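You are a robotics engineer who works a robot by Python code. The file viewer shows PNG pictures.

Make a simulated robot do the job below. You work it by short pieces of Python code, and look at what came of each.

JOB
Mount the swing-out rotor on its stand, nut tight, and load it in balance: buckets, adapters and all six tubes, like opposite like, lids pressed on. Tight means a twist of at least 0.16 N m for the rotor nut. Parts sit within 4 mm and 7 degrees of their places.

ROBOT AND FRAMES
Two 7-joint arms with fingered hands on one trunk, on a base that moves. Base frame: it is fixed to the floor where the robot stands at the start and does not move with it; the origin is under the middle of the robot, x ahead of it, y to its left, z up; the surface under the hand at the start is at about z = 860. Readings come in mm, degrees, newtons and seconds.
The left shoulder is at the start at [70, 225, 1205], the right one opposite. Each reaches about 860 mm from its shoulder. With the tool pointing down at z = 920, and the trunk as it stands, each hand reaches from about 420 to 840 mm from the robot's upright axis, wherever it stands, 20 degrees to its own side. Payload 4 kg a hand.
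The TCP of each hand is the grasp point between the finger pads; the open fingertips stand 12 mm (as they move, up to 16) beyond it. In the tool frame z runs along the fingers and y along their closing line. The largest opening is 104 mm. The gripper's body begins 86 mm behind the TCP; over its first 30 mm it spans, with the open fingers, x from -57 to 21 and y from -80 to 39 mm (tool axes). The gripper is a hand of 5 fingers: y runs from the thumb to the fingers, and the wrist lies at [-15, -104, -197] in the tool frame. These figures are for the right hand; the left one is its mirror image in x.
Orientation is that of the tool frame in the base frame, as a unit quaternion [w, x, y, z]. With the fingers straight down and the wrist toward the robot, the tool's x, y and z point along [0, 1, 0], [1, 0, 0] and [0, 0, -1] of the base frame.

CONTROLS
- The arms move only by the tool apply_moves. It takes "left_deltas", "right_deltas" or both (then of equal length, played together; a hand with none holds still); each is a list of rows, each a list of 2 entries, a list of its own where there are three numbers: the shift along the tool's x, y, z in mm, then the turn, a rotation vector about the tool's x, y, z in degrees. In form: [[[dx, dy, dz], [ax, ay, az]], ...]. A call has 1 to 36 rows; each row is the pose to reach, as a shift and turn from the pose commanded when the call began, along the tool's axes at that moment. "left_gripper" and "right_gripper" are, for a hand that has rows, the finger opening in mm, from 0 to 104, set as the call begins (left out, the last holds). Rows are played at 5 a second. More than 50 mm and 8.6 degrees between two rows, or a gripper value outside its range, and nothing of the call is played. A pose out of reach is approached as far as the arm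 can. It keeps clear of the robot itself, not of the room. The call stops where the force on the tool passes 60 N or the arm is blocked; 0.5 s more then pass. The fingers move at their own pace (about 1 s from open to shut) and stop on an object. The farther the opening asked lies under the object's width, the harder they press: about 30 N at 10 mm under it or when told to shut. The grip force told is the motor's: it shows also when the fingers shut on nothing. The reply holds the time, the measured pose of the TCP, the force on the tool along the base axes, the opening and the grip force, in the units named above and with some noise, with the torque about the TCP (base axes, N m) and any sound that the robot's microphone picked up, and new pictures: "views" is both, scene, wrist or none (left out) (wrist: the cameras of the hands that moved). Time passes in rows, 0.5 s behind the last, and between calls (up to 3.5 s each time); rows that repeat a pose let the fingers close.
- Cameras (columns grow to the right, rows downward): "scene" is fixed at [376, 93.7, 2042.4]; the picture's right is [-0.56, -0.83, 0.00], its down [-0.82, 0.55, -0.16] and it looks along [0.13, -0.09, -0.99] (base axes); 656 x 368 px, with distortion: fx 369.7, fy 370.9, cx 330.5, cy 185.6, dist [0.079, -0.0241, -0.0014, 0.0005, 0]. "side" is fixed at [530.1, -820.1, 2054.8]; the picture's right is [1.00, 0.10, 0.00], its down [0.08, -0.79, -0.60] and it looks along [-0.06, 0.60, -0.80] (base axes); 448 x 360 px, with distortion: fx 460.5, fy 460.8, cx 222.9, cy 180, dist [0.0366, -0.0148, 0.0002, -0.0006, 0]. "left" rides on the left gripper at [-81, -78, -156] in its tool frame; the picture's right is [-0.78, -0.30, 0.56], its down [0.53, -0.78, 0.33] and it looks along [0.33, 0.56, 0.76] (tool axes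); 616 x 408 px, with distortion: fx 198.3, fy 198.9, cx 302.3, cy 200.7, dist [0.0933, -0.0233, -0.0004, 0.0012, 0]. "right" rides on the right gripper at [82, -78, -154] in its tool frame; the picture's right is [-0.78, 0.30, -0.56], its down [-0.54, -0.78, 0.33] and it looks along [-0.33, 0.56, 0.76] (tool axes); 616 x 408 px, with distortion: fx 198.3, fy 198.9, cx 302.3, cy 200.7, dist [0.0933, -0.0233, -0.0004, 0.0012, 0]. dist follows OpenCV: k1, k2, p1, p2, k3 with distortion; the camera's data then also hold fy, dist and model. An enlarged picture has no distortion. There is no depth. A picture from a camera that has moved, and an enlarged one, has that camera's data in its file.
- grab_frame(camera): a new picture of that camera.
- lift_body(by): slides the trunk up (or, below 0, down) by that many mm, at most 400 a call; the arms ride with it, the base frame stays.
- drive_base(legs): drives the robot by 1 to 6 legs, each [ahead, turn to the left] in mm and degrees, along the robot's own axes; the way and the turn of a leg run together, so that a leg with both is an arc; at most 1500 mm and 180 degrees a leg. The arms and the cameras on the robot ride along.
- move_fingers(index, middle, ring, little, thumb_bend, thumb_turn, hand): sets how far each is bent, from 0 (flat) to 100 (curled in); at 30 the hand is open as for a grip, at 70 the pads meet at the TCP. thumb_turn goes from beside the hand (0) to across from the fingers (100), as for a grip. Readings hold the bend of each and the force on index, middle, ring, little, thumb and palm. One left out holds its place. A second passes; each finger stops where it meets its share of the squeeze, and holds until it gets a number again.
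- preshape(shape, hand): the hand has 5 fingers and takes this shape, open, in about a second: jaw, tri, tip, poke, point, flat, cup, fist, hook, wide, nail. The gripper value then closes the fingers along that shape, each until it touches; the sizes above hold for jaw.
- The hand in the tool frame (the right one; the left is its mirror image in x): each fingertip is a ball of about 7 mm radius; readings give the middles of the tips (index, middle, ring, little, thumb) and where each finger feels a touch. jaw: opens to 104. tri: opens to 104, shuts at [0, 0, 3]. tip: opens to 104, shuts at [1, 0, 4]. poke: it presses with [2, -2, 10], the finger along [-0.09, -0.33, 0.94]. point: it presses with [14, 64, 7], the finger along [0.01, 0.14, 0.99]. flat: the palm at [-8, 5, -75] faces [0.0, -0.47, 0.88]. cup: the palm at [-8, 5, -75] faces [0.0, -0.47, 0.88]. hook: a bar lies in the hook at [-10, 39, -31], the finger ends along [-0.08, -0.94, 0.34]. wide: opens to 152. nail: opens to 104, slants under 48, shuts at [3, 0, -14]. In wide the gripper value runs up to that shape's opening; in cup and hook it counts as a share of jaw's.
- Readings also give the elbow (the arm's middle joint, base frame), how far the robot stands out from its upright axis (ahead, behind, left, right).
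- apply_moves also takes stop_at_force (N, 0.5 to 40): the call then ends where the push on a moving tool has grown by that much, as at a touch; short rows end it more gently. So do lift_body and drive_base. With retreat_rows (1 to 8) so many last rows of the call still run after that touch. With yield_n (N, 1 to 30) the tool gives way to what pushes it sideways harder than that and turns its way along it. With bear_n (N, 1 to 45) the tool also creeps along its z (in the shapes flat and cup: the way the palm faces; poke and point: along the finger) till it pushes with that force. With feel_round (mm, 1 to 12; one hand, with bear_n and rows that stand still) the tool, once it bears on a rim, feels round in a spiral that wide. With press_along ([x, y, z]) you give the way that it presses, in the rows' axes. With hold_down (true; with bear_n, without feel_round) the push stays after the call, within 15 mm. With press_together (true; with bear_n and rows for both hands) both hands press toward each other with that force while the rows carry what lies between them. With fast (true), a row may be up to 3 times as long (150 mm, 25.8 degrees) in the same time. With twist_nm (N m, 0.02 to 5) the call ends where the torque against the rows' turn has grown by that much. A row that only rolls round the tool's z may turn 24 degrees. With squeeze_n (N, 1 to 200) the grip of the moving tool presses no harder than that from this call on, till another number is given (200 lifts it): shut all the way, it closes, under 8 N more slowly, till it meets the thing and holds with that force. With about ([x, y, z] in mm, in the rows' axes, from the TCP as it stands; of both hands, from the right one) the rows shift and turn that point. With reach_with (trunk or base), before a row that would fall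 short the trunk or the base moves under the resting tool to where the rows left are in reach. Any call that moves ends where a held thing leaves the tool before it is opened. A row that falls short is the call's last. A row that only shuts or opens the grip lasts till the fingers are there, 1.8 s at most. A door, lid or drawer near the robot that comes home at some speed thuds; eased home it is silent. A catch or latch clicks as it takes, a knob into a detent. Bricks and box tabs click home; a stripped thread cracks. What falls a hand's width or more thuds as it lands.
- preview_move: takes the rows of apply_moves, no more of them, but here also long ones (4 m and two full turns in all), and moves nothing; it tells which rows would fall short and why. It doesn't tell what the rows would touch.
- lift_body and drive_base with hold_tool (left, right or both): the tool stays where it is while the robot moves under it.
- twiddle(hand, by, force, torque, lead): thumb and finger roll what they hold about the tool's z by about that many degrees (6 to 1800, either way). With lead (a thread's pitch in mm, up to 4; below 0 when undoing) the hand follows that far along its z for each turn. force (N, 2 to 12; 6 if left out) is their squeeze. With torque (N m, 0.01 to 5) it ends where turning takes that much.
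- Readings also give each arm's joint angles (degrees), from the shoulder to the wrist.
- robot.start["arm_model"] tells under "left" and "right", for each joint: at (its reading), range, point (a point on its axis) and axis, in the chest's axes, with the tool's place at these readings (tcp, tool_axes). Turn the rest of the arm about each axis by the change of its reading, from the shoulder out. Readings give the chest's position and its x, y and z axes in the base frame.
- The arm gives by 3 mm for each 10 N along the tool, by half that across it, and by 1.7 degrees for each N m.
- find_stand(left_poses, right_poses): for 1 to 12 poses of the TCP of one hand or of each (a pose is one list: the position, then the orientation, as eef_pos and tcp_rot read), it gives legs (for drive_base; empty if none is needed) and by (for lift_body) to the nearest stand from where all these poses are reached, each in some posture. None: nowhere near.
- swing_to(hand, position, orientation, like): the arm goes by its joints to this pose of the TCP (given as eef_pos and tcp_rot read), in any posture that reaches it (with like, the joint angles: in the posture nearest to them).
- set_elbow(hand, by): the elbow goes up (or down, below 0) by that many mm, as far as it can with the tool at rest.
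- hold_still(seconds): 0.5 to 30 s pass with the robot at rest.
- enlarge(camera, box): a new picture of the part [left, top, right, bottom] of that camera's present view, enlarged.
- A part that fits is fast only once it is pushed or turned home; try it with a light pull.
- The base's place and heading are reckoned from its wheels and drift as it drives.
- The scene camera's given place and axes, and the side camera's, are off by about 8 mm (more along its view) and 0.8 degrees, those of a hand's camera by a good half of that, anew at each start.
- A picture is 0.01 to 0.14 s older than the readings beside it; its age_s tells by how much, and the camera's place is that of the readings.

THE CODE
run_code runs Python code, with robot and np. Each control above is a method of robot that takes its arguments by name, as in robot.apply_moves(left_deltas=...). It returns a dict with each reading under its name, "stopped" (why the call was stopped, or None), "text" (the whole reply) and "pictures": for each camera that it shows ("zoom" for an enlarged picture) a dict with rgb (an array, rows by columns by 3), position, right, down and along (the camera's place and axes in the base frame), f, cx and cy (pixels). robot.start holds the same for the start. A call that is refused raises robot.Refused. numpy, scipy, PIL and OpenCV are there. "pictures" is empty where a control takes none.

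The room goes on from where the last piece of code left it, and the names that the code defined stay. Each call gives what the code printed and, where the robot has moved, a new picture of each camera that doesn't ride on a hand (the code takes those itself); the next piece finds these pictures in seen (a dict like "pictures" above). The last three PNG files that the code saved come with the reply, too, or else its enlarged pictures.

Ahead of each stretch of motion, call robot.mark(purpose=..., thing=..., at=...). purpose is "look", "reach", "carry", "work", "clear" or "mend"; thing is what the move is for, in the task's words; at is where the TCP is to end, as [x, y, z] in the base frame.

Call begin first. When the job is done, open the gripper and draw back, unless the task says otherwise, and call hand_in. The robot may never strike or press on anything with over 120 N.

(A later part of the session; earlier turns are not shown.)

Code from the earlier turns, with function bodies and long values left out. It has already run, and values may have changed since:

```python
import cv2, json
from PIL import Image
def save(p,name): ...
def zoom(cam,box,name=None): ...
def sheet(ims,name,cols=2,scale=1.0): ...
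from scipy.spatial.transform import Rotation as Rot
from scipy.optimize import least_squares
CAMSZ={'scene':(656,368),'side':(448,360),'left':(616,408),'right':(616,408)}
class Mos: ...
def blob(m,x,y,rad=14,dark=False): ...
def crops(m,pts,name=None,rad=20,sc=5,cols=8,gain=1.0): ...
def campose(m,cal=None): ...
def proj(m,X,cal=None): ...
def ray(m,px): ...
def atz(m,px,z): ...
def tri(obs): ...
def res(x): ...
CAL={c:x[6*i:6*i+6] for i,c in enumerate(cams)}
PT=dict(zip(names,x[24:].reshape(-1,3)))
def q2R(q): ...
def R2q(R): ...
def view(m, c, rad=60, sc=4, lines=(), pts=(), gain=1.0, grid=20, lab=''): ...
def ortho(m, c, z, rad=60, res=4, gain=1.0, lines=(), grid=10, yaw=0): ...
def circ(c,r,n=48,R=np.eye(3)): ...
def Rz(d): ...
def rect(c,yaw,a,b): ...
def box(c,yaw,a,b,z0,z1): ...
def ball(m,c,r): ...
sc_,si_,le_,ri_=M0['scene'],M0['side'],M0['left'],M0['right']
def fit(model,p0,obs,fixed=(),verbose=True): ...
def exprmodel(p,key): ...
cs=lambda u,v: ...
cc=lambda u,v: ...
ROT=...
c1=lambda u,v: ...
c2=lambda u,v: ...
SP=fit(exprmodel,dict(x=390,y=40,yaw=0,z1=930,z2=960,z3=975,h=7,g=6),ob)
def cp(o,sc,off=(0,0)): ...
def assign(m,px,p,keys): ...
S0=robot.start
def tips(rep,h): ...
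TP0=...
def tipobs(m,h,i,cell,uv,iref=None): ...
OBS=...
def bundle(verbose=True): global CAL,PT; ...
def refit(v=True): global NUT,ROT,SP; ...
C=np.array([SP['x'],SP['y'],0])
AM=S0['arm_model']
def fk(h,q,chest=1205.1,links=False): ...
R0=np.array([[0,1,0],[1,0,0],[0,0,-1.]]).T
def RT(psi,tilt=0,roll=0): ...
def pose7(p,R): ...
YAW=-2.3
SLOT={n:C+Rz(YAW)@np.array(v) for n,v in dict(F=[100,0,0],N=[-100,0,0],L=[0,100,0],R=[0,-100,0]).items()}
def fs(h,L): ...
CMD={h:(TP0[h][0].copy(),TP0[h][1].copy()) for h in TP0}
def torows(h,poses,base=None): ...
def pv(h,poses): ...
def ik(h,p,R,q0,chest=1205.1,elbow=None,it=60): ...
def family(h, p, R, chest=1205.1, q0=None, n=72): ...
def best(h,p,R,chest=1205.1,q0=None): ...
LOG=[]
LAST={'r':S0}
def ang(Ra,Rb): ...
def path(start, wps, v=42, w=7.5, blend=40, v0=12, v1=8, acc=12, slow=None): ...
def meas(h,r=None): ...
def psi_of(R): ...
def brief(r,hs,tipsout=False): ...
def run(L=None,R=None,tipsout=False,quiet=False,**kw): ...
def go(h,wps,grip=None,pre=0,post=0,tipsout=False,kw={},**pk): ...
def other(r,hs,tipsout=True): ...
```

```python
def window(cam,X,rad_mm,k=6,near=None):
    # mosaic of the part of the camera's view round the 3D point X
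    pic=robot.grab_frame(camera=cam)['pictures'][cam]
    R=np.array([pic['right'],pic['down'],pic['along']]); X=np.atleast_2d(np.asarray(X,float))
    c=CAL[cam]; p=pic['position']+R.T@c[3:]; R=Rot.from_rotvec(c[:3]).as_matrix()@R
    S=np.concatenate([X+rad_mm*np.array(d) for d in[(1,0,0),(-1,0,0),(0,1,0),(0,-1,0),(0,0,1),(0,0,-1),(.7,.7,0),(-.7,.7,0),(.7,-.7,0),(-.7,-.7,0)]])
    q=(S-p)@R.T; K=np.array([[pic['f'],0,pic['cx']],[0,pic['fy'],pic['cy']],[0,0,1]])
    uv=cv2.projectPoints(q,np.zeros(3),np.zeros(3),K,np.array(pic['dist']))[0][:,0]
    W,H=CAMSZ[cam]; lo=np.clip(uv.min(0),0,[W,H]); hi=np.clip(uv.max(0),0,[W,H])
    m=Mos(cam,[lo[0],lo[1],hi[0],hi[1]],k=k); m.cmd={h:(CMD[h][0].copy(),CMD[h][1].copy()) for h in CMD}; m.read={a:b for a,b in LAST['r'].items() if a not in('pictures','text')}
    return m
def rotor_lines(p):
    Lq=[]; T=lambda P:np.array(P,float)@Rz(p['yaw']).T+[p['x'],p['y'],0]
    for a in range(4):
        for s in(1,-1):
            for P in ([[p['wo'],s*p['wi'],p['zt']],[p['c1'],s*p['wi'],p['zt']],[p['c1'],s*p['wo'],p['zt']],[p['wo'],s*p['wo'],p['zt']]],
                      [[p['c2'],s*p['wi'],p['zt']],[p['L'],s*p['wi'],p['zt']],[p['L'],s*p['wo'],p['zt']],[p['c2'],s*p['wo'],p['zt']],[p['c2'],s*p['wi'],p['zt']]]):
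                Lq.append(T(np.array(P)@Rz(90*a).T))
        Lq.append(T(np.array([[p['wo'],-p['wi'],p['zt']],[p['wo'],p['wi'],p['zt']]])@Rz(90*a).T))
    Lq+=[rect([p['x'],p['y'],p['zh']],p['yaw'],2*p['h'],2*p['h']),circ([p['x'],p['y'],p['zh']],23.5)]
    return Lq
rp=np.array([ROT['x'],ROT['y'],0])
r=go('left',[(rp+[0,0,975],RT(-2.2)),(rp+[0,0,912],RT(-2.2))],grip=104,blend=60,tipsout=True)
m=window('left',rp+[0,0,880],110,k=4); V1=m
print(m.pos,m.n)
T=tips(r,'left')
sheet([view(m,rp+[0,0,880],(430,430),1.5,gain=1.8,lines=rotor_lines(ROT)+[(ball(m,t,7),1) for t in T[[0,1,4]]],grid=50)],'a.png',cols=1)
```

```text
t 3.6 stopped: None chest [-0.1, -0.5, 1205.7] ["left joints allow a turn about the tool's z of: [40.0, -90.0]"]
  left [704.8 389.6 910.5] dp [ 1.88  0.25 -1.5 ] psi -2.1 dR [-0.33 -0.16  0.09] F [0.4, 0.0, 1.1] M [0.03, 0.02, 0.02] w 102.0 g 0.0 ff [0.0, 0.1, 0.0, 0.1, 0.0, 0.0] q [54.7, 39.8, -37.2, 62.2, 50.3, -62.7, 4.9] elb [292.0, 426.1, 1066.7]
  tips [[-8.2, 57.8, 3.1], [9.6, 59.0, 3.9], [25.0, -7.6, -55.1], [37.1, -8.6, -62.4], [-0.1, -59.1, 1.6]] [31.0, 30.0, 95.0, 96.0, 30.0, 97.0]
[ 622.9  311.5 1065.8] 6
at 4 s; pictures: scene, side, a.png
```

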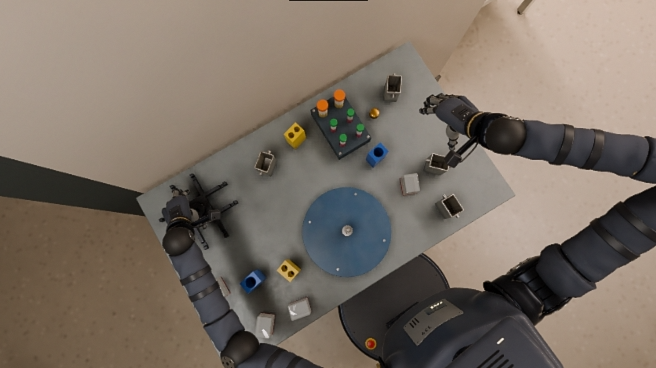

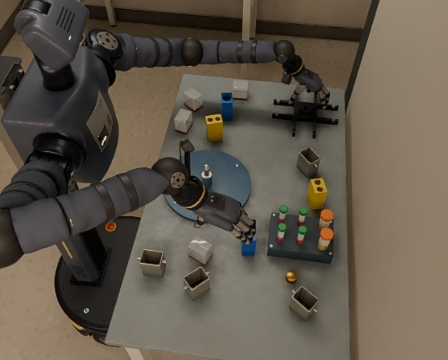

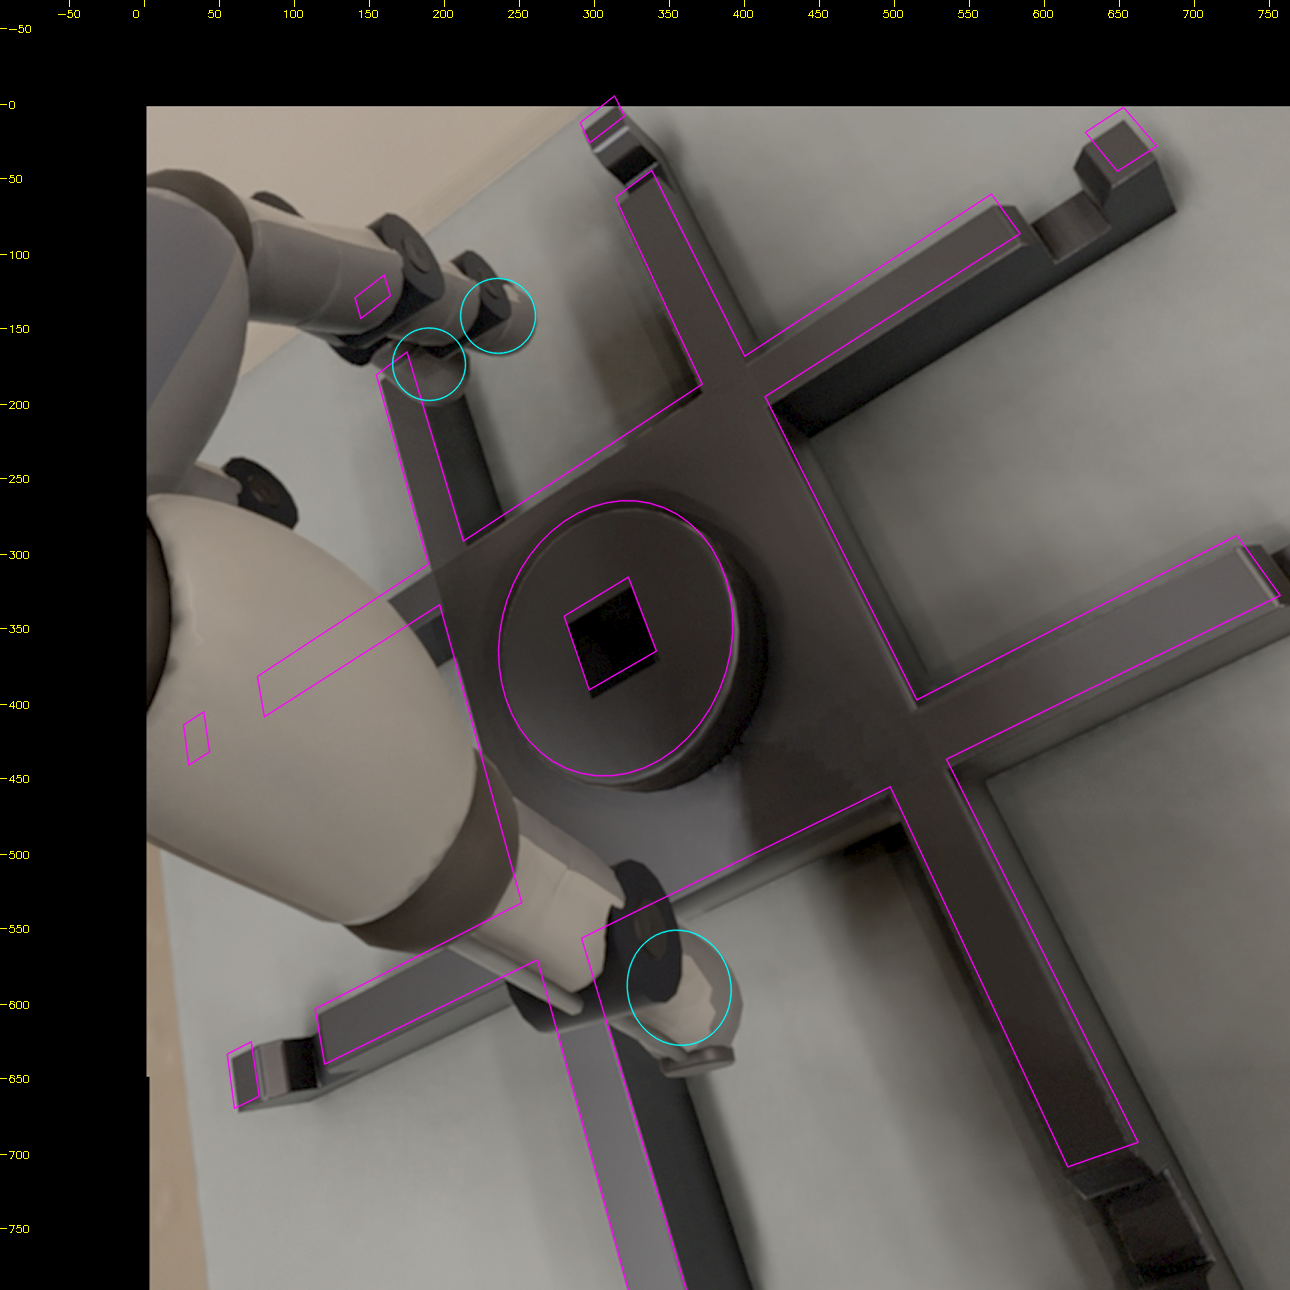

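```python
from scipy.ndimage import map_coordinates, gaussian_filter
def prep(m):
    if not hasattr(m,'lg'):
        m.lg=np.stack([gaussian_filter(np.log(m.rgb[...,i].astype(np.float32)+12),0.7) for i in range(3)],0)
        m.valid=cv2.erode((m.rgb.sum(2)>0).astype(np.uint8),np.ones((5,5),np.uint8))
    return m.lg
def samples(lines,step=2.0):
    P=[];T=[]
    for L in lines:
        L=np.asarray(L,float)
        for a,b in zip(L[:-1],L[1:]):
            d=np.linalg.norm(b-a)
            if d<1e-6: continue
            n=max(1,int(d/step))
            for t in (np.arange(n)+.5)/n: P.append(a+t*(b-a)); T.append((b-a)/d)
    return np.array(P),np.array(T)
def findedges(m,P,T,R,mode='edge',thr=0.025):
    lg=prep(m); p=proj(m,P); t=proj(m,P+0.3*T)-p; t/=np.linalg.norm(t,axis=1)[:,None]; nrm=np.stack([-t[:,1],t[:,0]],1)
    s=np.arange(-R-3,R+3.01,0.5); prof=0
    for o in(-1.5,0,1.5):
        Q=p[:,None]+nrm[:,None]*s[None,:,None]+o*t[:,None]
        prof=prof+np.stack([map_coordinates(lg[i],[Q[...,1],Q[...,0]],order=1,mode='nearest') for i in range(3)],0)/3
    if mode=='edge': g=np.sqrt((np.gradient(prof,0.5,axis=2)**2).mean(0))
    elif mode=='ridge':
        from scipy.ndimage import gaussian_filter1d
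        g=np.clip(-gaussian_filter1d(prof.mean(0),4,axis=1,order=2)*12,0,None)
    g=g*np.exp(-0.5*(s/(R*1.0))**2)[None]**0.5; g[:,:6]=0; g[:,-6:]=0
    i=np.clip(g.argmax(1),1,len(s)-2); a=np.arange(len(p)); g0,g1,g2=g[a,i-1],g[a,i],g[a,i+1]
    off=s[i]+0.5*np.clip((g0-g2)/(2*np.minimum(g0-2*g1+g2,-1e-9)),-1,1)
    H,W=m.valid.shape; xi=np.clip(p[:,0].astype(int),0,W-1); yi=np.clip(p[:,1].astype(int),0,H-1)
    ok=(g1>thr)&(m.valid[yi,xi]>0)&(p[:,0]>2)&(p[:,1]>2)&(p[:,0]<W-3)&(p[:,1]<H-3)&(i>6)&(i<len(s)-7)
    return p+nrm*off[:,None],nrm,ok
def edgefit(views,pose,prior=(3,3,3,2,2,2),Rs=(10,6,3,2),mode='edge',step=1.5,verbose=True):
    # views: (mosaic, local polylines[, mode]); pose=(p,R) local->base. prior: sd of xyz (mm), rxyz (deg)
    p0,Rm0=np.array(pose[0],float),pose[1]; x=np.zeros(6); pr=np.array(prior,float)
    S=[(v[0],)+samples(v[1],step)+(v[2] if len(v)>2 else mode,) for v in views]
    def cur(x): return p0+x[:3],Rot.from_rotvec(np.radians(x[3:])).as_matrix()@Rm0
    for R in Rs:
        p,Rm=cur(x); E=[]
        for m,P,T,md in S:
            q,n,ok=findedges(m,P@Rm.T+p,T@Rm.T,R,md); E.append((m,P[ok],q[ok],n[ok]))
        def res(x):
            p,Rm=cur(x); r=np.concatenate([((proj(m,P@Rm.T+p)-q)*n).sum(1) for m,P,q,n in E]); c=max(0.7,R/4)
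            return np.r_[np.sign(r)*c*np.sqrt(np.log1p((r/c)**2))/2,x/pr]
        x=least_squares(res,x+1e-3).x
    p,Rm=cur(x)
    if verbose:
        st=[]
        for m,P,q,n in E:
            r=((proj(m,P@Rm.T+p)-q)*n).sum(1); st.append('%s %d/%d in, med %.2f'%(m.cam,(abs(r)<1).sum(),len(r),np.median(abs(r)) if len(r) else -1))
        print('fit d',x,st)
    return p,Rm
def xf(lines,pose,ci=0): return [(np.asarray(L,float)@pose[1].T+pose[0],ci) for L in lines]
RL=dict(ROT); RL.update(x=0,y=0,yaw=0,zh=ROT['zh']-ROT['z0'],zt=ROT['zt']-ROT['z0'])
ROTL=rotor_lines(RL)[:-1]
rpose=(np.array([ROT['x'],ROT['y'],ROT['z0']]),Rz(ROT['yaw']))
a=edgefit([(sc_,ROTL),(si_,ROTL)],rpose,prior=(3,3,3,.01,.01,2),Rs=(3,2))
b=edgefit([(V1,ROTL)],rpose,prior=(3,3,3,1,1,2),Rs=(10,8,6,3,2))
print(a[0],b[0])
def camtool(m,h):
    # nominal camera pose -> tool pose, with the nominal mount
    s=1 if h=='right' else -1
    return m.pos,m.R
for mm,rr in[(le_,S0),(V1,V1.read)]:
    p,R=meas('left',rr); print(R.T@(mm.pos-p),(mm.R@R).round(4).tolist())
print(fk('left',V1.read['left_joint angles'],1205.7)[0])
```

```text
fit d [ 0.12  0.01  0.04  0.   -0.   -0.07] ['scene 754/791 in, med 0.35', 'side 716/778 in, med 0.29']
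fit d [-0.86  1.01 -1.85 -0.08  0.25 -0.06] ['left 536/650 in, med 0.44']
[703.04 389.36 860.86] [702.06 390.35 858.97]
[ -81.68  -77.32 -156.41] [[-0.7768, -0.2943, 0.5567], [0.5339, -0.7765, 0.3345], [0.3338, 0.5571, 0.7604]]
[ -81.93  -78.52 -155.07] [[-0.7736, -0.2974, 0.5596], [0.537, -0.7764, 0.3298], [0.3364, 0.5557, 0.7603]]
[704.01 388.17 911.96]
at 4 s; pictures: none, as the robot has not moved
```

```python
def addsynth(m,pose,keys,p,prefix,sig=0.7):
    for key in keys:
        v=np.array(eval(key,{},p),float); OBS.append((m,prefix+key,proj(m,pose[1]@v+pose[0]),sig))
RLz=dict(RL); RLz['z0']=0
addsynth(V1,b,['h,h,zh','-h,-h,zh','L,-wo,zt','L,-wi,zt','-L,wo,zt','wi,L,zt'],RLz,'rot',0.9)
o=np.round(proj(V1,rp+[0,0,880]))-430
pm,Rm=meas('left',V1.read)
print([ (proj(V1,pm+Rm@t)-(o+np.array(q)/1.5)).round(1) for t,q in[([-8.4,57.8,3.1],(498,319)),([9.6,59,3.9],(429,368)),([0,-59.1,1.7],(690,1000))]])
bundle(); refit(False); print(ROT['x'],ROT['y'],ROT['z0'],SP['x'],SP['y'],SP['z1'])
b=edgefit([(V1,ROTL)],rpose,prior=(3,3,3,1,1,2),Rs=(10,8,6,3,2)); print(b[0])
r=go('left',[([701.2,390.0,877.0],RT(-2.2))],v=14,v0=8,v1=5,tipsout=True)
r=run(L=[CMD['left']]*2,left_gripper=60,tipsout=True)
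```

```text
[array([ 0.3, -2.8]), array([-0.2, -2.8]), array([-7.9, -9.1])]
scene [0.51 0.4  0.5 ] [-4.55 -8.21 -4.72]
side [0.52 0.25 0.17] [ 2.9  -2.08  2.04]
left [0.25 0.08 0.02] [ 2.41 -0.46 -6.5 ]
right [-0.22  0.22 -0.02] [ 7.25 -3.54  4.02]
view adj [('left', [-0.0, -0.05, 0.01, -0.21, -0.01, -0.16]), ('right', [-0.0, 0.0, -0.0, 0.04, -0.02, 0.02]), ('left', [-0.0, 0.05, -0.01, 0.19, -0.02, 0.17])]
S1 [473.95 -52.81 874.73] [0.36 0.4  0.89]
S2 [480.35 117.27 874.75] [0.35 0.46 0.9 ]
R1 [605.73 -81.12 906.3 ] [0.41 0.33 0.83]
R4 [ 765.6  -191.5   906.29] [0.64 0.43 0.85]
Y2a [420.93 235.86 948.12] [0.41 0.61 0.82]
rotL,wo,zt [820.15 426.38 878.24] [0.74 0.82 0.91]
chi2 84.18915330154974 154
known mm [('le', [0.4, 0.4]), ('le', [1.2, -0.4]), ('le', [-0.5, 0.3]), ('ri', [-0.2, 0.5]), ('ri', [-0.2, -0.3]), ('ri', [1.3, -0.8]), ('si', [0.4, 0.2]), ('si', [0.1, -0.6]), ('si', [0.2, -0.9]), ('sc', [0.3, 0.7]), ('sc', [0.5, -0.2])]
702.7916014121689 390.59472928573115 859.3030289319221 392.1187608969342 35.42559549074881 921.2274697908829
fit d [-0.3   1.12 -1.26  0.01  0.2   0.02] ['left 536/651 in, med 0.44']
[702.63 390.47 859.56]
t 4.7 stopped: None chest [-0.1, -0.4, 1205.7] ["left joints allow a turn about the tool's z of: [40.0, -90.0]"]
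  left [702.1 390.6 876.6] dp [ 0.9  0.6 -0.4] psi -2.1 dR [-0.25 -0.24  0.09] F [0.6, -0.4, -1.1] M [0.0, 0.01, -0.03] w 102.0 g 0.1 ff [0.0, 0.0, 0.0, 0.1, 0.0, 0.0] q [51.9, 38.9, -37.2, 59.9, 50.0, -58.6, 3.7] elb [288.3, 423.7, 1054.5]
  tips [[-8.2, 57.8, 3.1], [9.6, 59.0, 3.9], [25.0, -7.6, -55.1], [37.1, -8.6, -62.4], [-0.1, -59.1, 1.6]] [31.0, 30.0, 95.0, 96.0, 30.0, 97.0]
t 6.2 stopped: None chest [0.1, -0.4, 1205.7] ['left_mean force: [0.68, 0.09, 0.21]', 'left_touch: [[-7.3, 40.1, 4.2], [9.1, 40.2, 4.1], -, -, [-0.7, -40.7, 2.4]]', 'right_mean force: [-0.06, 0.03, 0.09]', "left joints allow a turn about the tool's z of: [40.0, -90.0]"]
  left [702.3 390.8 876.5] dp [ 1.1  0.8 -0.5] psi -2.1 dR [-0.24 -0.08  0.09] F [0.4, 0.8, 0.5] M [0.02, 0.08, 0.04] w 73.8 g 29.8 ff [16.5, 13.6, 0.0, 0.0, 28.8, 0.0] q [52.0, 38.8, -37.2, 59.7, 50.0, -58.7, 3.7] elb [291.2, 421.8, 1052.6]
  tips [[-7.8, 44.5, 3.5], [8.7, 44.6, 3.7], [23.8, -7.7, -61.8], [35.8, -6.6, -67.8], [0.1, -44.0, 3.5]] [41.0, 41.0, 100.0, 100.0, 44.0, 99.0]
at 6 s; pictures: scene, side
```

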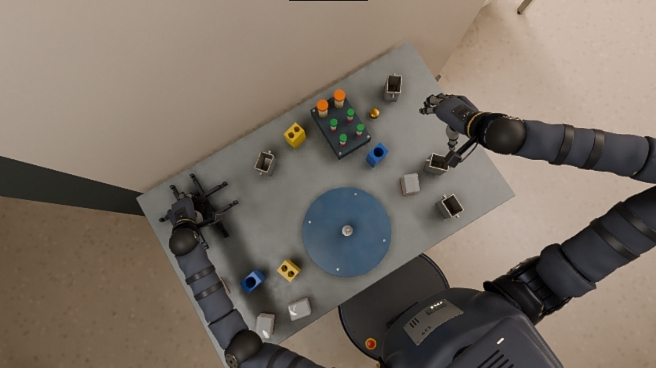

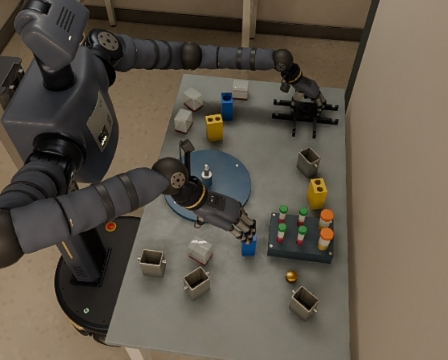

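```python
C=np.array([SP['x'],SP['y'],0])
robot.mark(purpose='carry',thing='rotor',at=[float(C[0]),float(C[1]),938])
p0=CMD['left'][0]
r=go('left',[(p0+[0,0,130],RT(-2.2)),(C+[-1,0,1018],RT(-2.2)),(C+[-1,0,992],RT(-2.2))],v=36,v0=8,v1=5,acc=8,blend=[55,30],post=2,tipsout=True)
V2=window('left',C+[0,0,980],110,k=4)
V2s=window('side',C+[0,0,970],120); V2c=window('scene',C+[0,0,980],120)
pm,Rm=meas('left')
g=(pm+[0,0,-17],Rz(-2.1))
sheet([view(V2s,C+[0,0,965],(270,220),2,gain=1.8,lines=xf(ROTL,g),grid=50),view(V2c,C+[0,0,980],(270,220),2,gain=1.8,lines=xf(ROTL,g),grid=50)],'a.png',cols=1)
sheet([view(V2,C+[0,0,990],(400,400),1.3,gain=2.2,lines=xf(ROTL,g),grid=50)],'b.png',cols=1)
```

```text
t 11.1 stopped: None chest [0.7, -0.8, 1204.3] ['left_mean force: [0.07, 0.1, -9.01]', 'left_touch: [[-8.8, 39.3, 4.2], [8.6, 40.4, 3.5], -, -, [-0.1, -40.0, 3.6]]', 'right_mean force: [-0.05, 0.01, -0.16]', "left joints allow a turn about the tool's z of: [270.0, -70.0]"]
  left [391.4  34.9 992.4] dp [ 0.28 -0.53  0.4 ] psi -2.1 dR [-0.17 -0.16  0.09] F [0.0, 0.1, -9.8] M [0.03, 0.03, -0.02] w 73.7 g 29.7 ff [15.0, 13.1, 0.0, 0.0, 28.0, 0.0] q [75.9, 25.3, -81.1, 136.4, 45.4, -109.1, 97.2] elb [369.0, 350.0, 1132.2]
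  tips [[-9.4, 44.2, 3.1], [9.3, 44.0, 3.7], [24.5, -3.0, -64.8], [36.6, -6.0, -70.7], [0.1, -44.0, 3.5]] [42.0, 42.0, 100.0, 100.0, 45.0, 99.0]
at 11 s; pictures: scene, side, a.png, b.png
```

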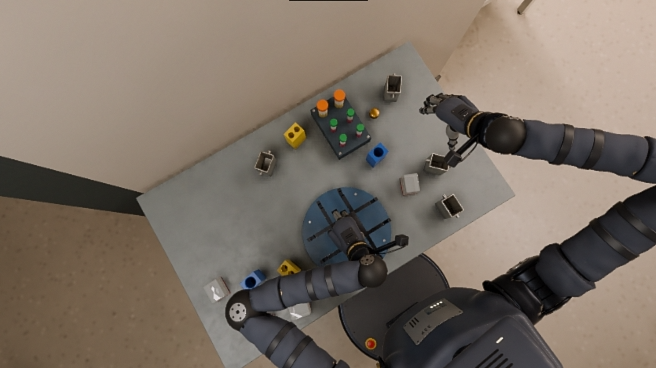

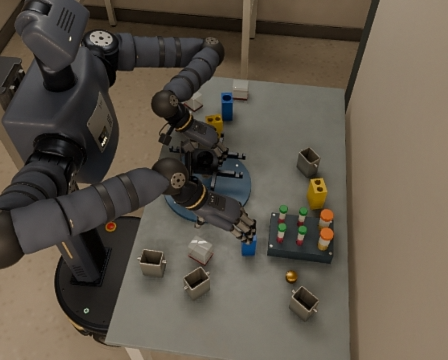

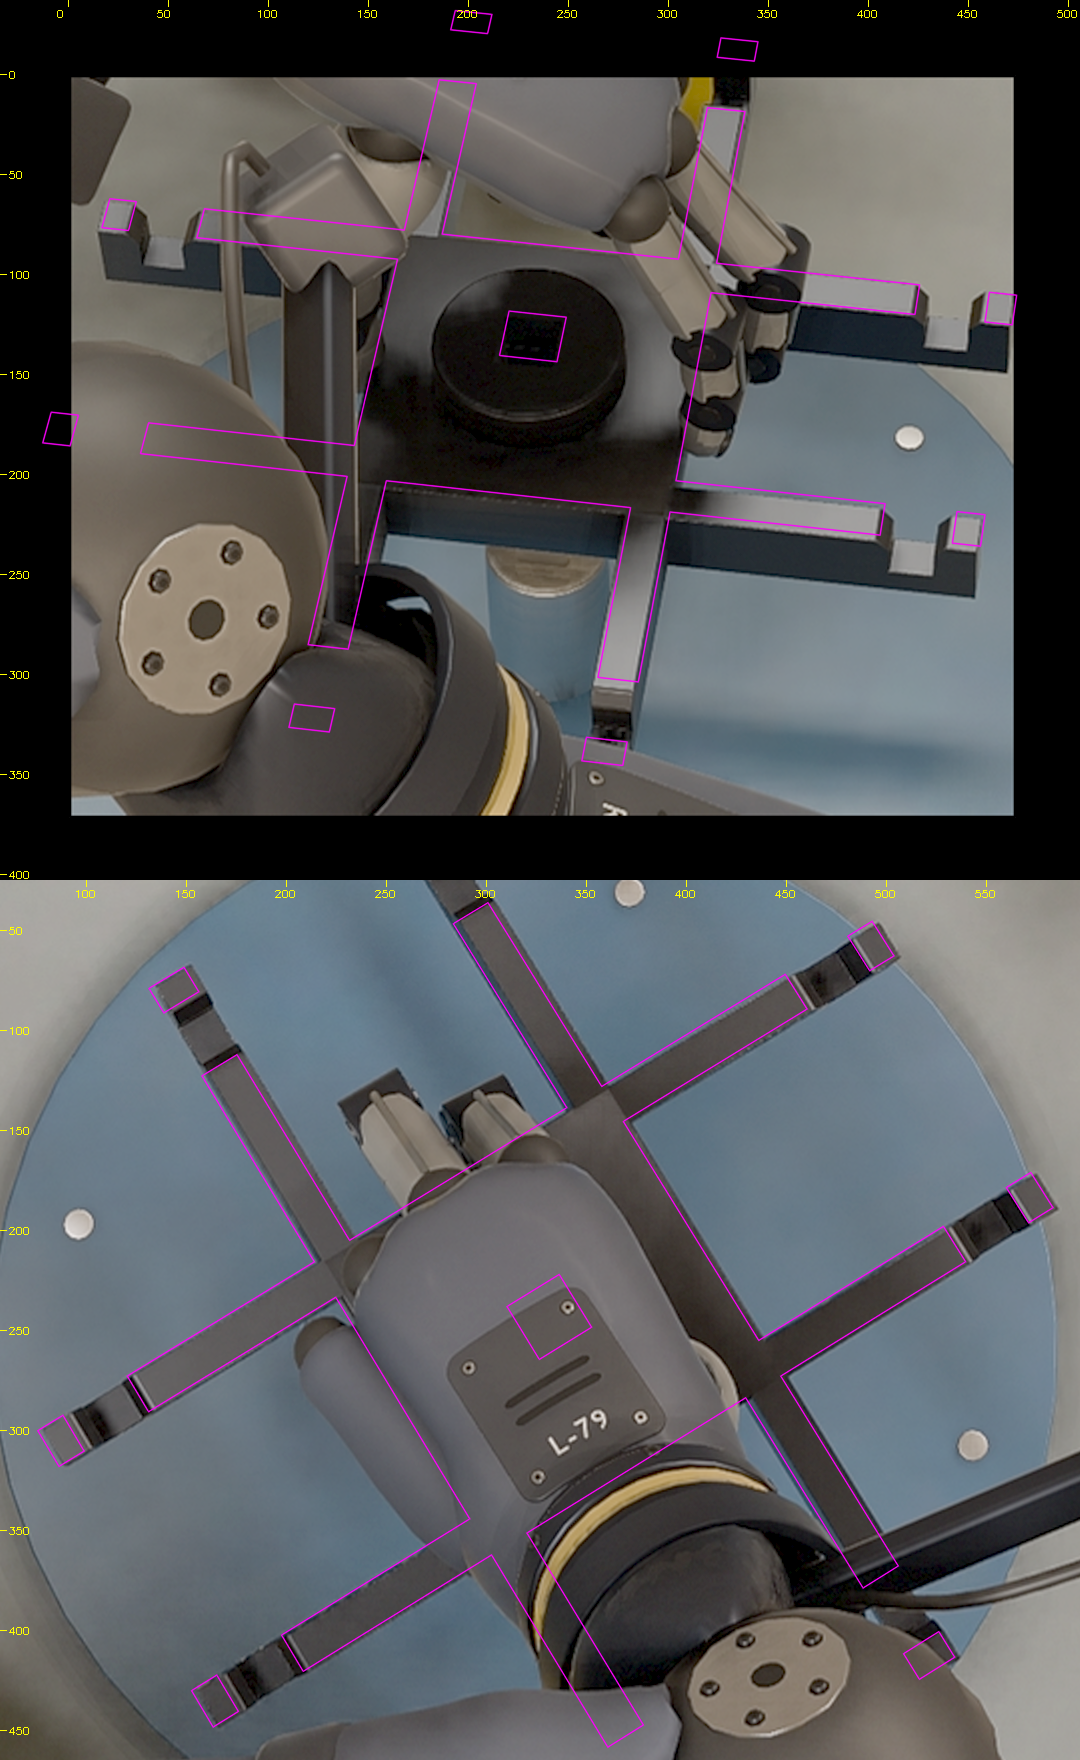

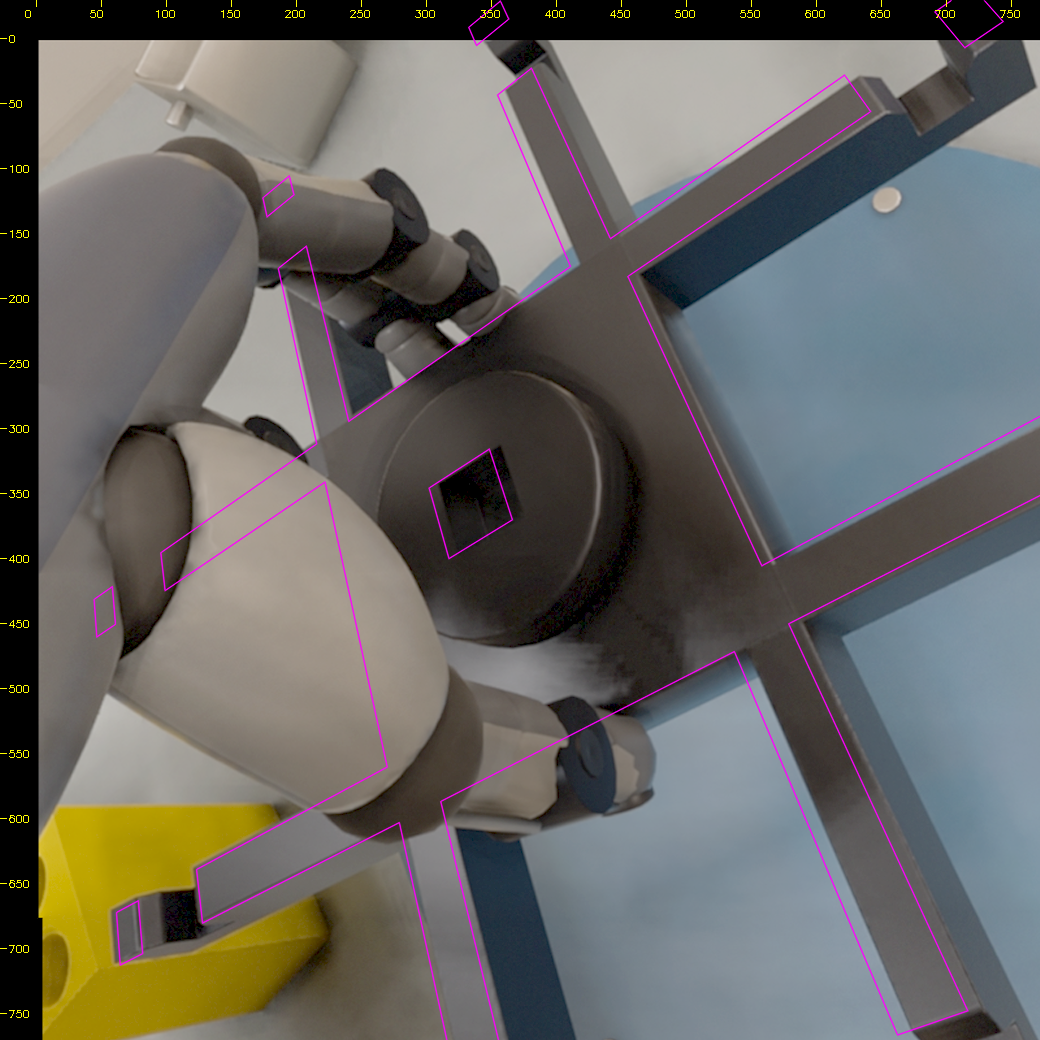

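```python
a=edgefit([(V2c,ROTL),(V2s,ROTL)],g,prior=(3,3,3,1.5,1.5,2),Rs=(5,3,2)); print(a[0],np.degrees(Rot.from_matrix(a[1]).as_rotvec()))
b=edgefit([(V2,ROTL)],a,prior=(3,3,3,1.5,1.5,2),Rs=(12,8,5,3,2)); print(b[0],np.degrees(Rot.from_matrix(b[1]).as_rotvec()))
print('spindle',SP, (PT['S1']+PT['S3']+PT['S2']+PT['S4'])/4)
for mm in(V2,V2c,V2s):
    for n in['S1','S2','S3','S4']:
        p=proj(mm,PT[n]); H,W=mm.rgb.shape[:2]
        if 25<p[0]<W-25 and 25<p[1]<H-25:
            try: print(mm.cam,n,(np.array(blob(mm,*p,rad=22 if mm.cam=='left' else 14))-p).round(1))
            except Exception as e: print(n,e)
p,R=meas('left'); print(R.T@(V2.pos-p),(V2.R@R).round(4).tolist())
```

```text
fit d [-0.76 -1.    0.03  1.14 -0.34 -0.15] ['scene 551/750 in, med 0.44', 'side 472/524 in, med 0.30']
[390.64  33.9  975.43] [ 1.15 -0.32 -2.25]
fit d [ 0.74 -0.18 -0.35  0.33 -0.18 -0.05] ['left 572/635 in, med 0.32']
[391.38  33.72 975.08] [ 1.48 -0.49 -2.3 ]
spindle {'x': np.float64(392.1187608969342), 'y': np.float64(35.42559549074881), 'yaw': np.float64(-1.4126917236459673), 'z1': np.float64(921.2274697908829), 'z2': np.float64(951.4941875591692), 'z3': np.float64(965.3113507840584), 'h': np.float64(6.513896138592976), 'g': np.float64(5.744284460647651)} [392.11  35.55 874.74]
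left S1 [ 0.4 -1.8]
left S2 [10.9  5.3]
left S3 [ 0.3 -2.4]
scene S1 [0.3 0.2]
scene S2 [-0.2 -0.2]
scene S4 [ 0.1 -0.1]
side S2 [-0. -0.]
side S3 [3.1 0.3]
[ -81.96  -77.71 -156.  ] [[-0.7767, -0.2966, 0.5557], [0.5346, -0.777, 0.3324], [0.3332, 0.5552, 0.762]]
at 11 s; pictures: none, as the robot has not moved
```

```python
def cmd_for(h,obj,des,base=None):
    p,R=base or CMD[h]; D=des[1]@obj[1].T
    return des[0]+D@(p-obj[0]),D@R
def resync(h,r,before):
    # after a stop: commanded pose = measured pose minus the offset seen before the call
    p,R=meas(h,r); CMD[h]=(p-before[0],before[1].T@R)
def offs(h):
    p,R=meas(h); return p-CMD[h][0],R@CMD[h][1].T
def guarded(h,poses,force,**kw):
    o=offs(h); r=run(**{'L' if h=='left' else 'R':poses},stop_at_force=force,**kw)
    if r['stopped']:
        pe,Re=poses[-1]; p,R=meas(h,r); est=p-o[0]
        allp=np.array([q[0] for q in poses]); i=int(np.argmin(np.linalg.norm(allp-est,axis=1)))
        CMD[h]=(est,poses[i][1]); print('  resync',CMD[h][0],'short by',pe-est)
    return r
obj=(a[0]+[0.1,0,0],Rot.from_rotvec(np.radians([1.25,-0.38,-2.25])).as_matrix())
des=lambda z:(np.array([392.1,35.5,z]),Rz(-2.15))
w=[cmd_for('left',obj,des(z)) for z in (969,919.8)]
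ps=path(CMD['left'],w,v=5,v0=3,v1=2.5,acc=2,blend=2); print(len(ps))
r=guarded('left',ps+[ps[-1]],14,tipsout=True)
```

```text
12
t 13.8 stopped: None chest [0.4, -0.7, 1204.7] ['left_touch: [[-8.9, 39.5, 3.8], [9.6, 40.0, 4.4], -, -, [0.0, -40.1, 3.2]]', "left joints allow a turn about the tool's z of: [260.0, -70.0]"]
  left [391.7  36.9 939.4] dp [-0.89 -0.48  3.07] psi -2.1 dR [-0.37 -0.21 -0.  ] F [-0.8, -0.1, -4.0] M [0.02, -0.01, 0.02] w 73.8 g 30.2 ff [14.8, 13.1, 0.0, 0.1, 28.6, 0.1] q [73.0, 28.2, -90.5, 134.8, 36.8, -100.7, 99.4] elb [357.2, 362.8, 1117.3]
  tips [[-9.4, 44.2, 3.1], [9.3, 44.0, 3.7], [24.5, -3.0, -64.8], [36.6, -6.0, -70.7], [0.1, -44.0, 3.5]] [42.0, 42.0, 100.0, 100.0, 45.0, 99.0]
at 14 s; pictures: scene, side
```

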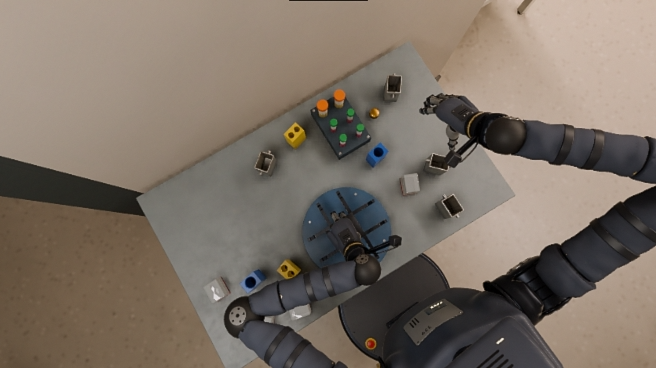

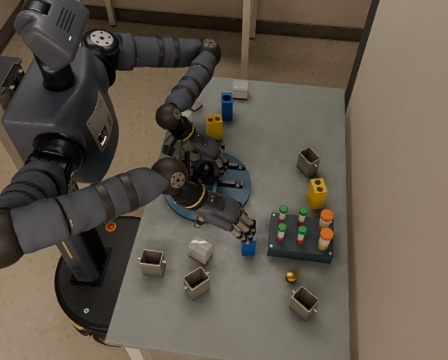

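```python
V3=window('left',C+[0,0,935],60,k=4); V3s=window('side',C+[0,0,935],125); V3c=window('scene',C+[0,0,935],125)
a=edgefit([(V3c,ROTL),(V3s,ROTL)],des(922),prior=(3,3,3,1.5,1.5,2),Rs=(5,3,2)); print(a[0],np.degrees(Rot.from_matrix(a[1]).as_rotvec()))
sheet([view(V3,C+[0,0,950],(200,180),2,gain=2.0,grid=50),view(V3s,C+[0,0,940],(130,120),3,gain=2.0,grid=50)],'a.png')
```

```text
fit d [ 0.2   0.42 -0.71 -0.03  0.08 -0.17] ['scene 626/755 in, med 0.46', 'side 433/493 in, med 0.23']
[392.3   35.92 921.29] [-0.03  0.08 -2.32]
at 14 s; pictures: a.png
```

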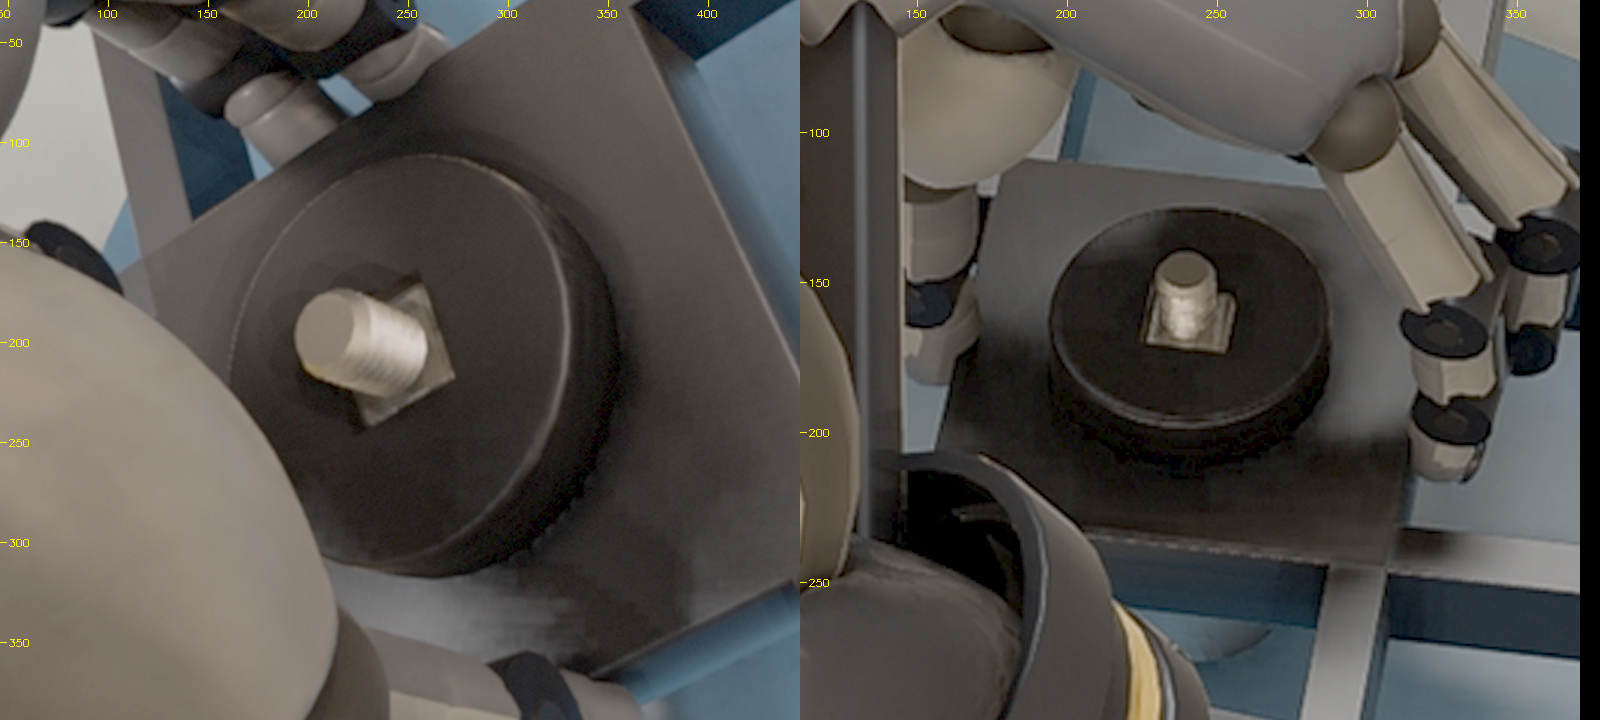

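```python
ROTP=a
pm,Rm=meas('left')
Hs=window('side',pm+[-20,0,70],130); Hl=window('left',pm+[0,10,50],75,k=3); Hc=window('scene',pm+[-20,0,70],130)
sheet([view(Hs,pm+[-20,0,70],(220,200),2.2,gain=1.6,grid=20),view(Hc,pm+[-20,0,70],(190,200),2.2,gain=1.6,grid=20)],'a.png')
Image.fromarray((255*(Hl.rgb/255.)**0.6).astype(np.uint8)).save('b.png'); print(Hl.rgb.shape)
```

```text
(588, 620, 3)
at 14 s; pictures: a.png, b.png
```

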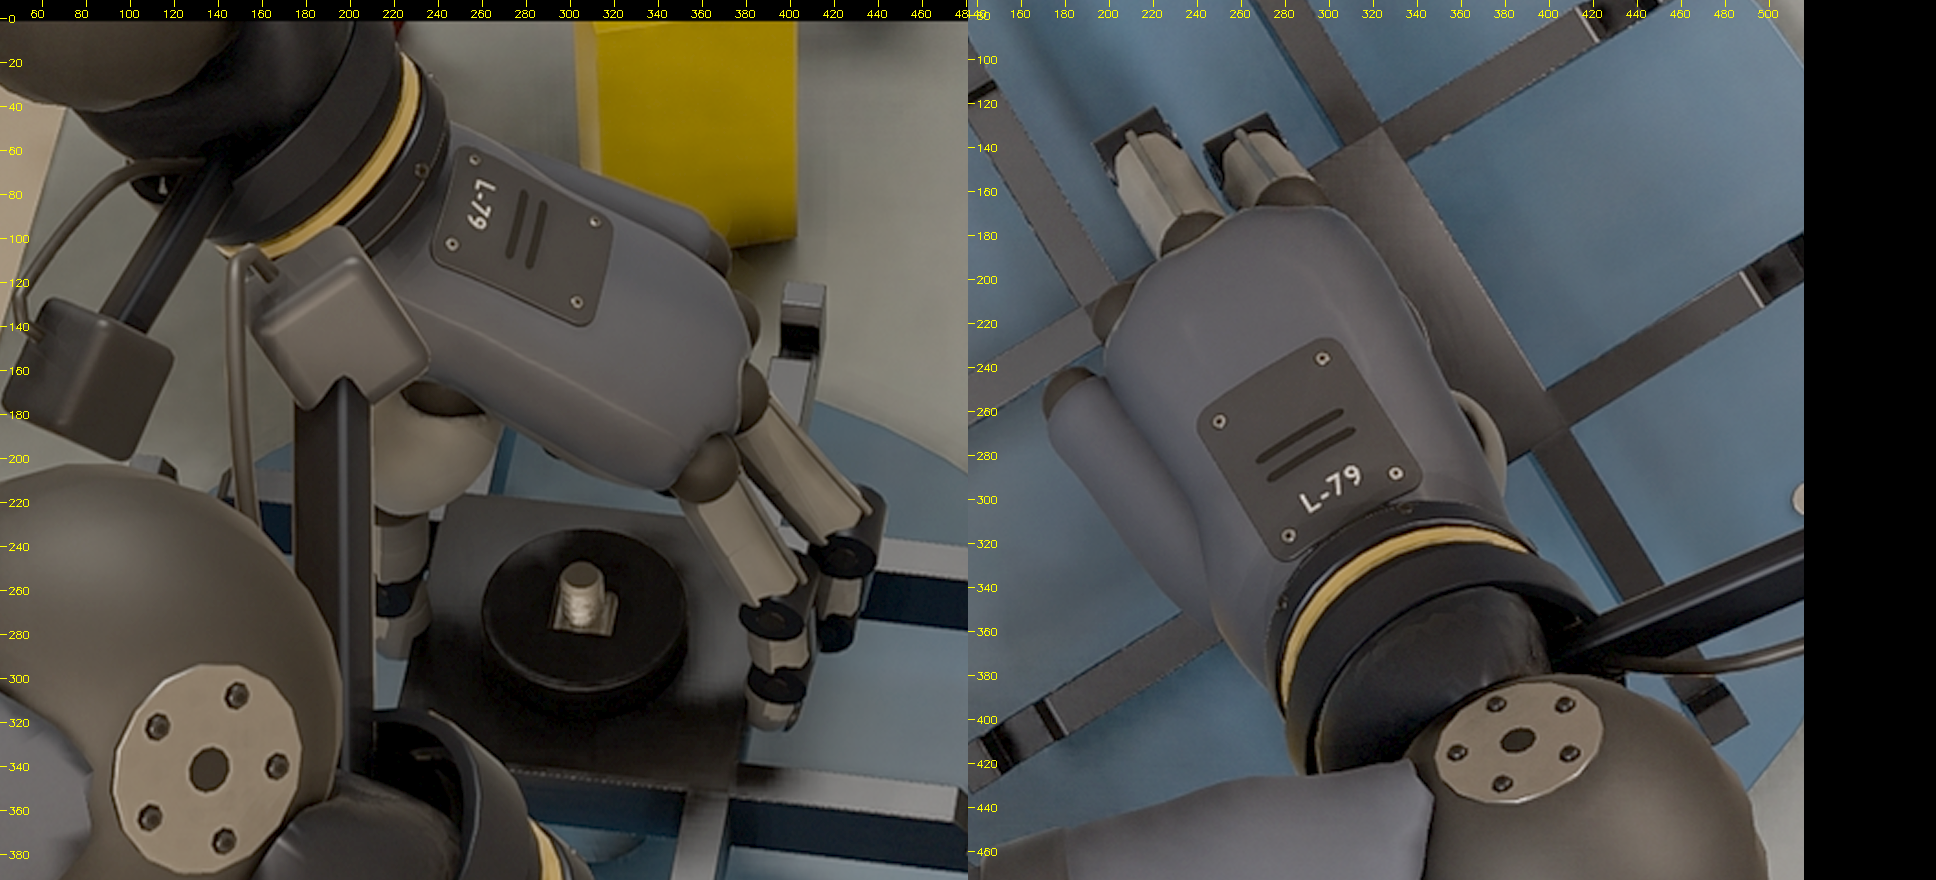

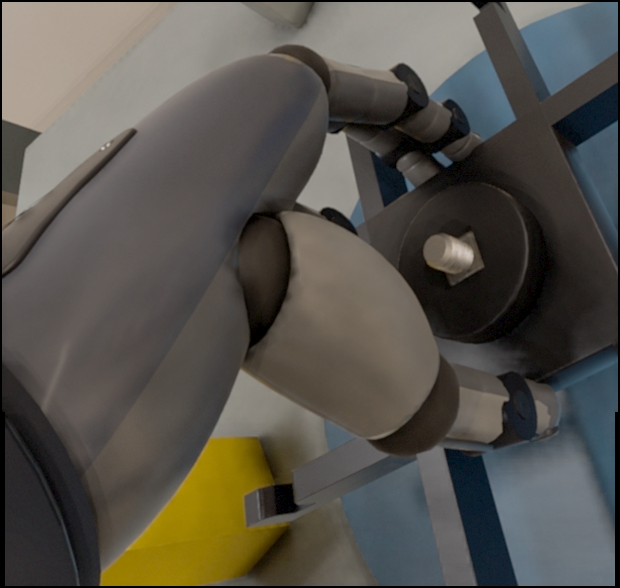

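```python
fs_=cp(np.round(proj(Hs,pm+[-20,0,70]))-[220,200],2.2); fc_=cp(np.round(proj(Hc,pm+[-20,0,70]))-[190,200],2.2,(968,0))
J={'iMCP':[(Hs,fs_(707,472)),(Hl,(300,75))],'iPIP':[(Hs,fs_(772,620)),(Hl,(409,82))],'iDIP':[(Hs,fs_(776,685)),(Hl,(455,117))],
'tCMC':[(Hs,fs_(450,385)),(Hl,(280,280))],'tMCP':[(Hs,fs_(400,515)),(Hl,(415,405))],'tIP':[(Hs,fs_(392,600)),(Hl,(518,405))],
'rMCP':[(Hs,fs_(733,325)),(Hc,fc_(1120,318))],'lMCP':[(Hs,fs_(703,260)),(Hc,fc_(1070,393))],'mMCP':[(Hs,fs_(740,397)),(Hc,fc_(1192,243))],
'mPIP':[(Hs,fs_(850,530)),(Hc,fc_(1138,150))],
'p1':[(Hs,fs_(474,159)),(Hc,fc_(1288,535))],'p2':[(Hs,fs_(595,221)),(Hc,fc_(1219,421))],'p3':[(Hs,fs_(577,301)),(Hc,fc_(1322,357))],'p4':[(Hs,fs_(452,243)),(Hc,fc_(1396,473))]}
for n,o in J.items():
    X=tri(o); print(n,Rm.T@(X-pm),[np.round(proj(m,X)-p,1).tolist() for m,p in o])
p,d=ray(Hl,(335,222)); p=Rm.T@(p-pm); d=Rm.T@d; print('ring PIP at x=26',p+d*(26-p[0])/d[0])
print(pv('right',[([662.7,-255,950],RT(60)),([662.7,-255,875],RT(60)),([662.7,-255,1010],RT(60))]))
for n,p,psi in[('K2',[692,-342,930],51.3),('K3',[409,-314,930],-48),('K3',[409,-314,930],132),('K4',[281,-268,930],87),('N',[292,39,945],-2.3),('N',[292,39,1020],-2.3),('N',[292,39,945],177.7),('N',[292,39,1020],177.7),('N',[292,39,945],87.7),('L',[396,135,945],87.7),('R',[388,-65,945],87.7),('Y1',[731,7,942],13.6),('Y1',[731,7,942],103.6),('O1',[746,-109,972],0),('O1',[746,-109,972],45),('C',[392,35,970],200),('C',[392,35,970],240),('C',[392,35,970],0),('C',[392,35,970],-50)]:
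    print(n,p,psi,best('right',p,RT(psi)))
```

```text
iMCP [-11.64  31.43 -76.96] [[-0.1, 0.9], [-1.8, 0.3]]
iPIP [-18.41  47.06 -37.47] [[0.2, -0.6], [1.0, -0.1]]
iDIP [-16.25  47.67 -11.38] [[0.1, -0.3], [0.5, -0.0]]
tCMC [ -8.01 -26.17 -89.99] [[0.3, 4.4], [-12.0, 4.5]]
tMCP [  3.03 -41.47 -38.19] [[1.1, -5.7], [12.3, -2.6]]
tIP [ -3.95 -44.23 -10.56] [[-0.5, 0.8], [-1.7, -0.3]]
rMCP [ 31.89  30.74 -78.31] [[-0.2, 0.0], [-0.2, -0.2]]
lMCP [ 48.75  22.09 -80.54] [[1.2, -0.1], [0.9, 0.9]]
mMCP [ 10.75  35.84 -78.33] [[0.6, -0.0], [0.4, 0.5]]
mPIP [  9.71  61.19 -38.  ] [[0.5, -0.0], [0.4, 0.4]]
p1 [  25.31  -25.21 -130.47] [[-0.0, 0.0], [-0.0, -0.0]]
p2 [  25.31    1.18 -114.78] [[-0.1, 0.0], [-0.1, -0.1]]
p3 [   0.87    1.23 -115.15] [[-0.0, 0.0], [-0.0, -0.0]]
p4 [   0.71  -25.89 -129.6 ] [[-0.2, 0.0], [-0.2, -0.2]]
ring PIP at x=26 [ 26.    24.63 -31.61]
right hand would fall short: row 1, 2, 3 (row 1: joint 1, 5 at its end (1 is at the shoulder); short by 22.0 mm and 5.0 degrees; another posture of the arm reaches the last pose; with reach_with the robot looks for a place from which the rows are in reach); right fingertips at the last pose, as now bent (base frame): [[686.0, -202.0, 1007.0], [702.0, -210.0, 1006.0], [716.0, -218.0, 1010.0], [728.0, -228.0, 1029.0], [633.0, -307.0, 1008.0]]
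K2 [692, -342, 930] 51.3 margin -10 q [ -76.  156.    7.   43. -151.  -53.  -90.] elbow [ 368. -356. 1260.]
K3 [409, -314, 930] -48 margin 7 q [-47. 139.  17. 137.  53. -68. 145.] elbow [ 267. -437. 1365.]
K3 [409, -314, 930] 132 margin 11 q [ -55.  130.   23.   97.  151.  -68. -126.] elbow [ 260. -472. 1315.]
K4 [281, -268, 930] 87 margin 8 q [-33.  70.  24. 136. 101. -72. -55.] elbow [  28. -539. 1110.]
N [292, 39, 945] -2.3 margin -40 q [-106.  180.   84.  134.   45. -121.  126.] elbow [ 387. -208. 1114.]
N [292, 39, 1020] -2.3 margin -111 q [  54. -134.   72.  136. -100.  -29.   -2.] elbow [ -99.   26. 1338.]
N [292, 39, 945] 177.7 margin -25 q [-88. 172.  76. 103. 128. -75. -93.] elbow [ 399. -252. 1215.]
N [292, 39, 1020] 177.7 margin -23 q [-88. 170.  90. 104. 129. -86. -85.] elbow [ 398. -261. 1217.]
N [292, 39, 945] 87.7 margin -10 q [-76. 157.  63. 134.  62. -33.  36.] elbow [ 373. -340. 1271.]
L [396, 135, 945] 87.7 margin -22 q [ -87.  169.   76.  104.  -95.   39. -174.] elbow [ 397. -271. 1216.]
R [388, -65, 945] 87.7 margin 3 q [-63. 142.  45. 123. 114. -21. -28.] elbow [ 317. -415. 1315.]
Y1 [731, 7, 942] 13.6 margin -28 q [-93. 175.  80.  49.  71. -50.  41.] elbow [ 400. -232. 1187.]
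Y1 [731, 7, 942] 103.6 out of reach
O1 [746, -109, 972] 0 margin -18 q [-82. 165.  65.  57.  80. -48.  52.] elbow [ 391. -293. 1242.]
O1 [746, -109, 972] 45 margin -19 q [-84. 166.  60.  40. 137. -44. -34.] elbow [ 393. -288. 1231.]
C [392, 35, 970] 200 margin -32 q [ -95.  179.   89.   79.  118. -107. -118.] elbow [ 399. -213. 1178.]
C [392, 35, 970] 240 margin -73 q [ -97.  -96.  -91.   82. -122. -104.  120.] elbow [ 124.  101. 1199.]
C [392, 35, 970] 0 margin -23 q [-86. 170.  79. 125.  54. -96. 116.] elbow [ 397. -265. 1224.]
C [392, 35, 970] -50 margin -82 q [  84. -105.   92.  107. -120.  -59.   58.] elbow [   6.   99. 1211.]
at 14 s; pictures: scene, side
```

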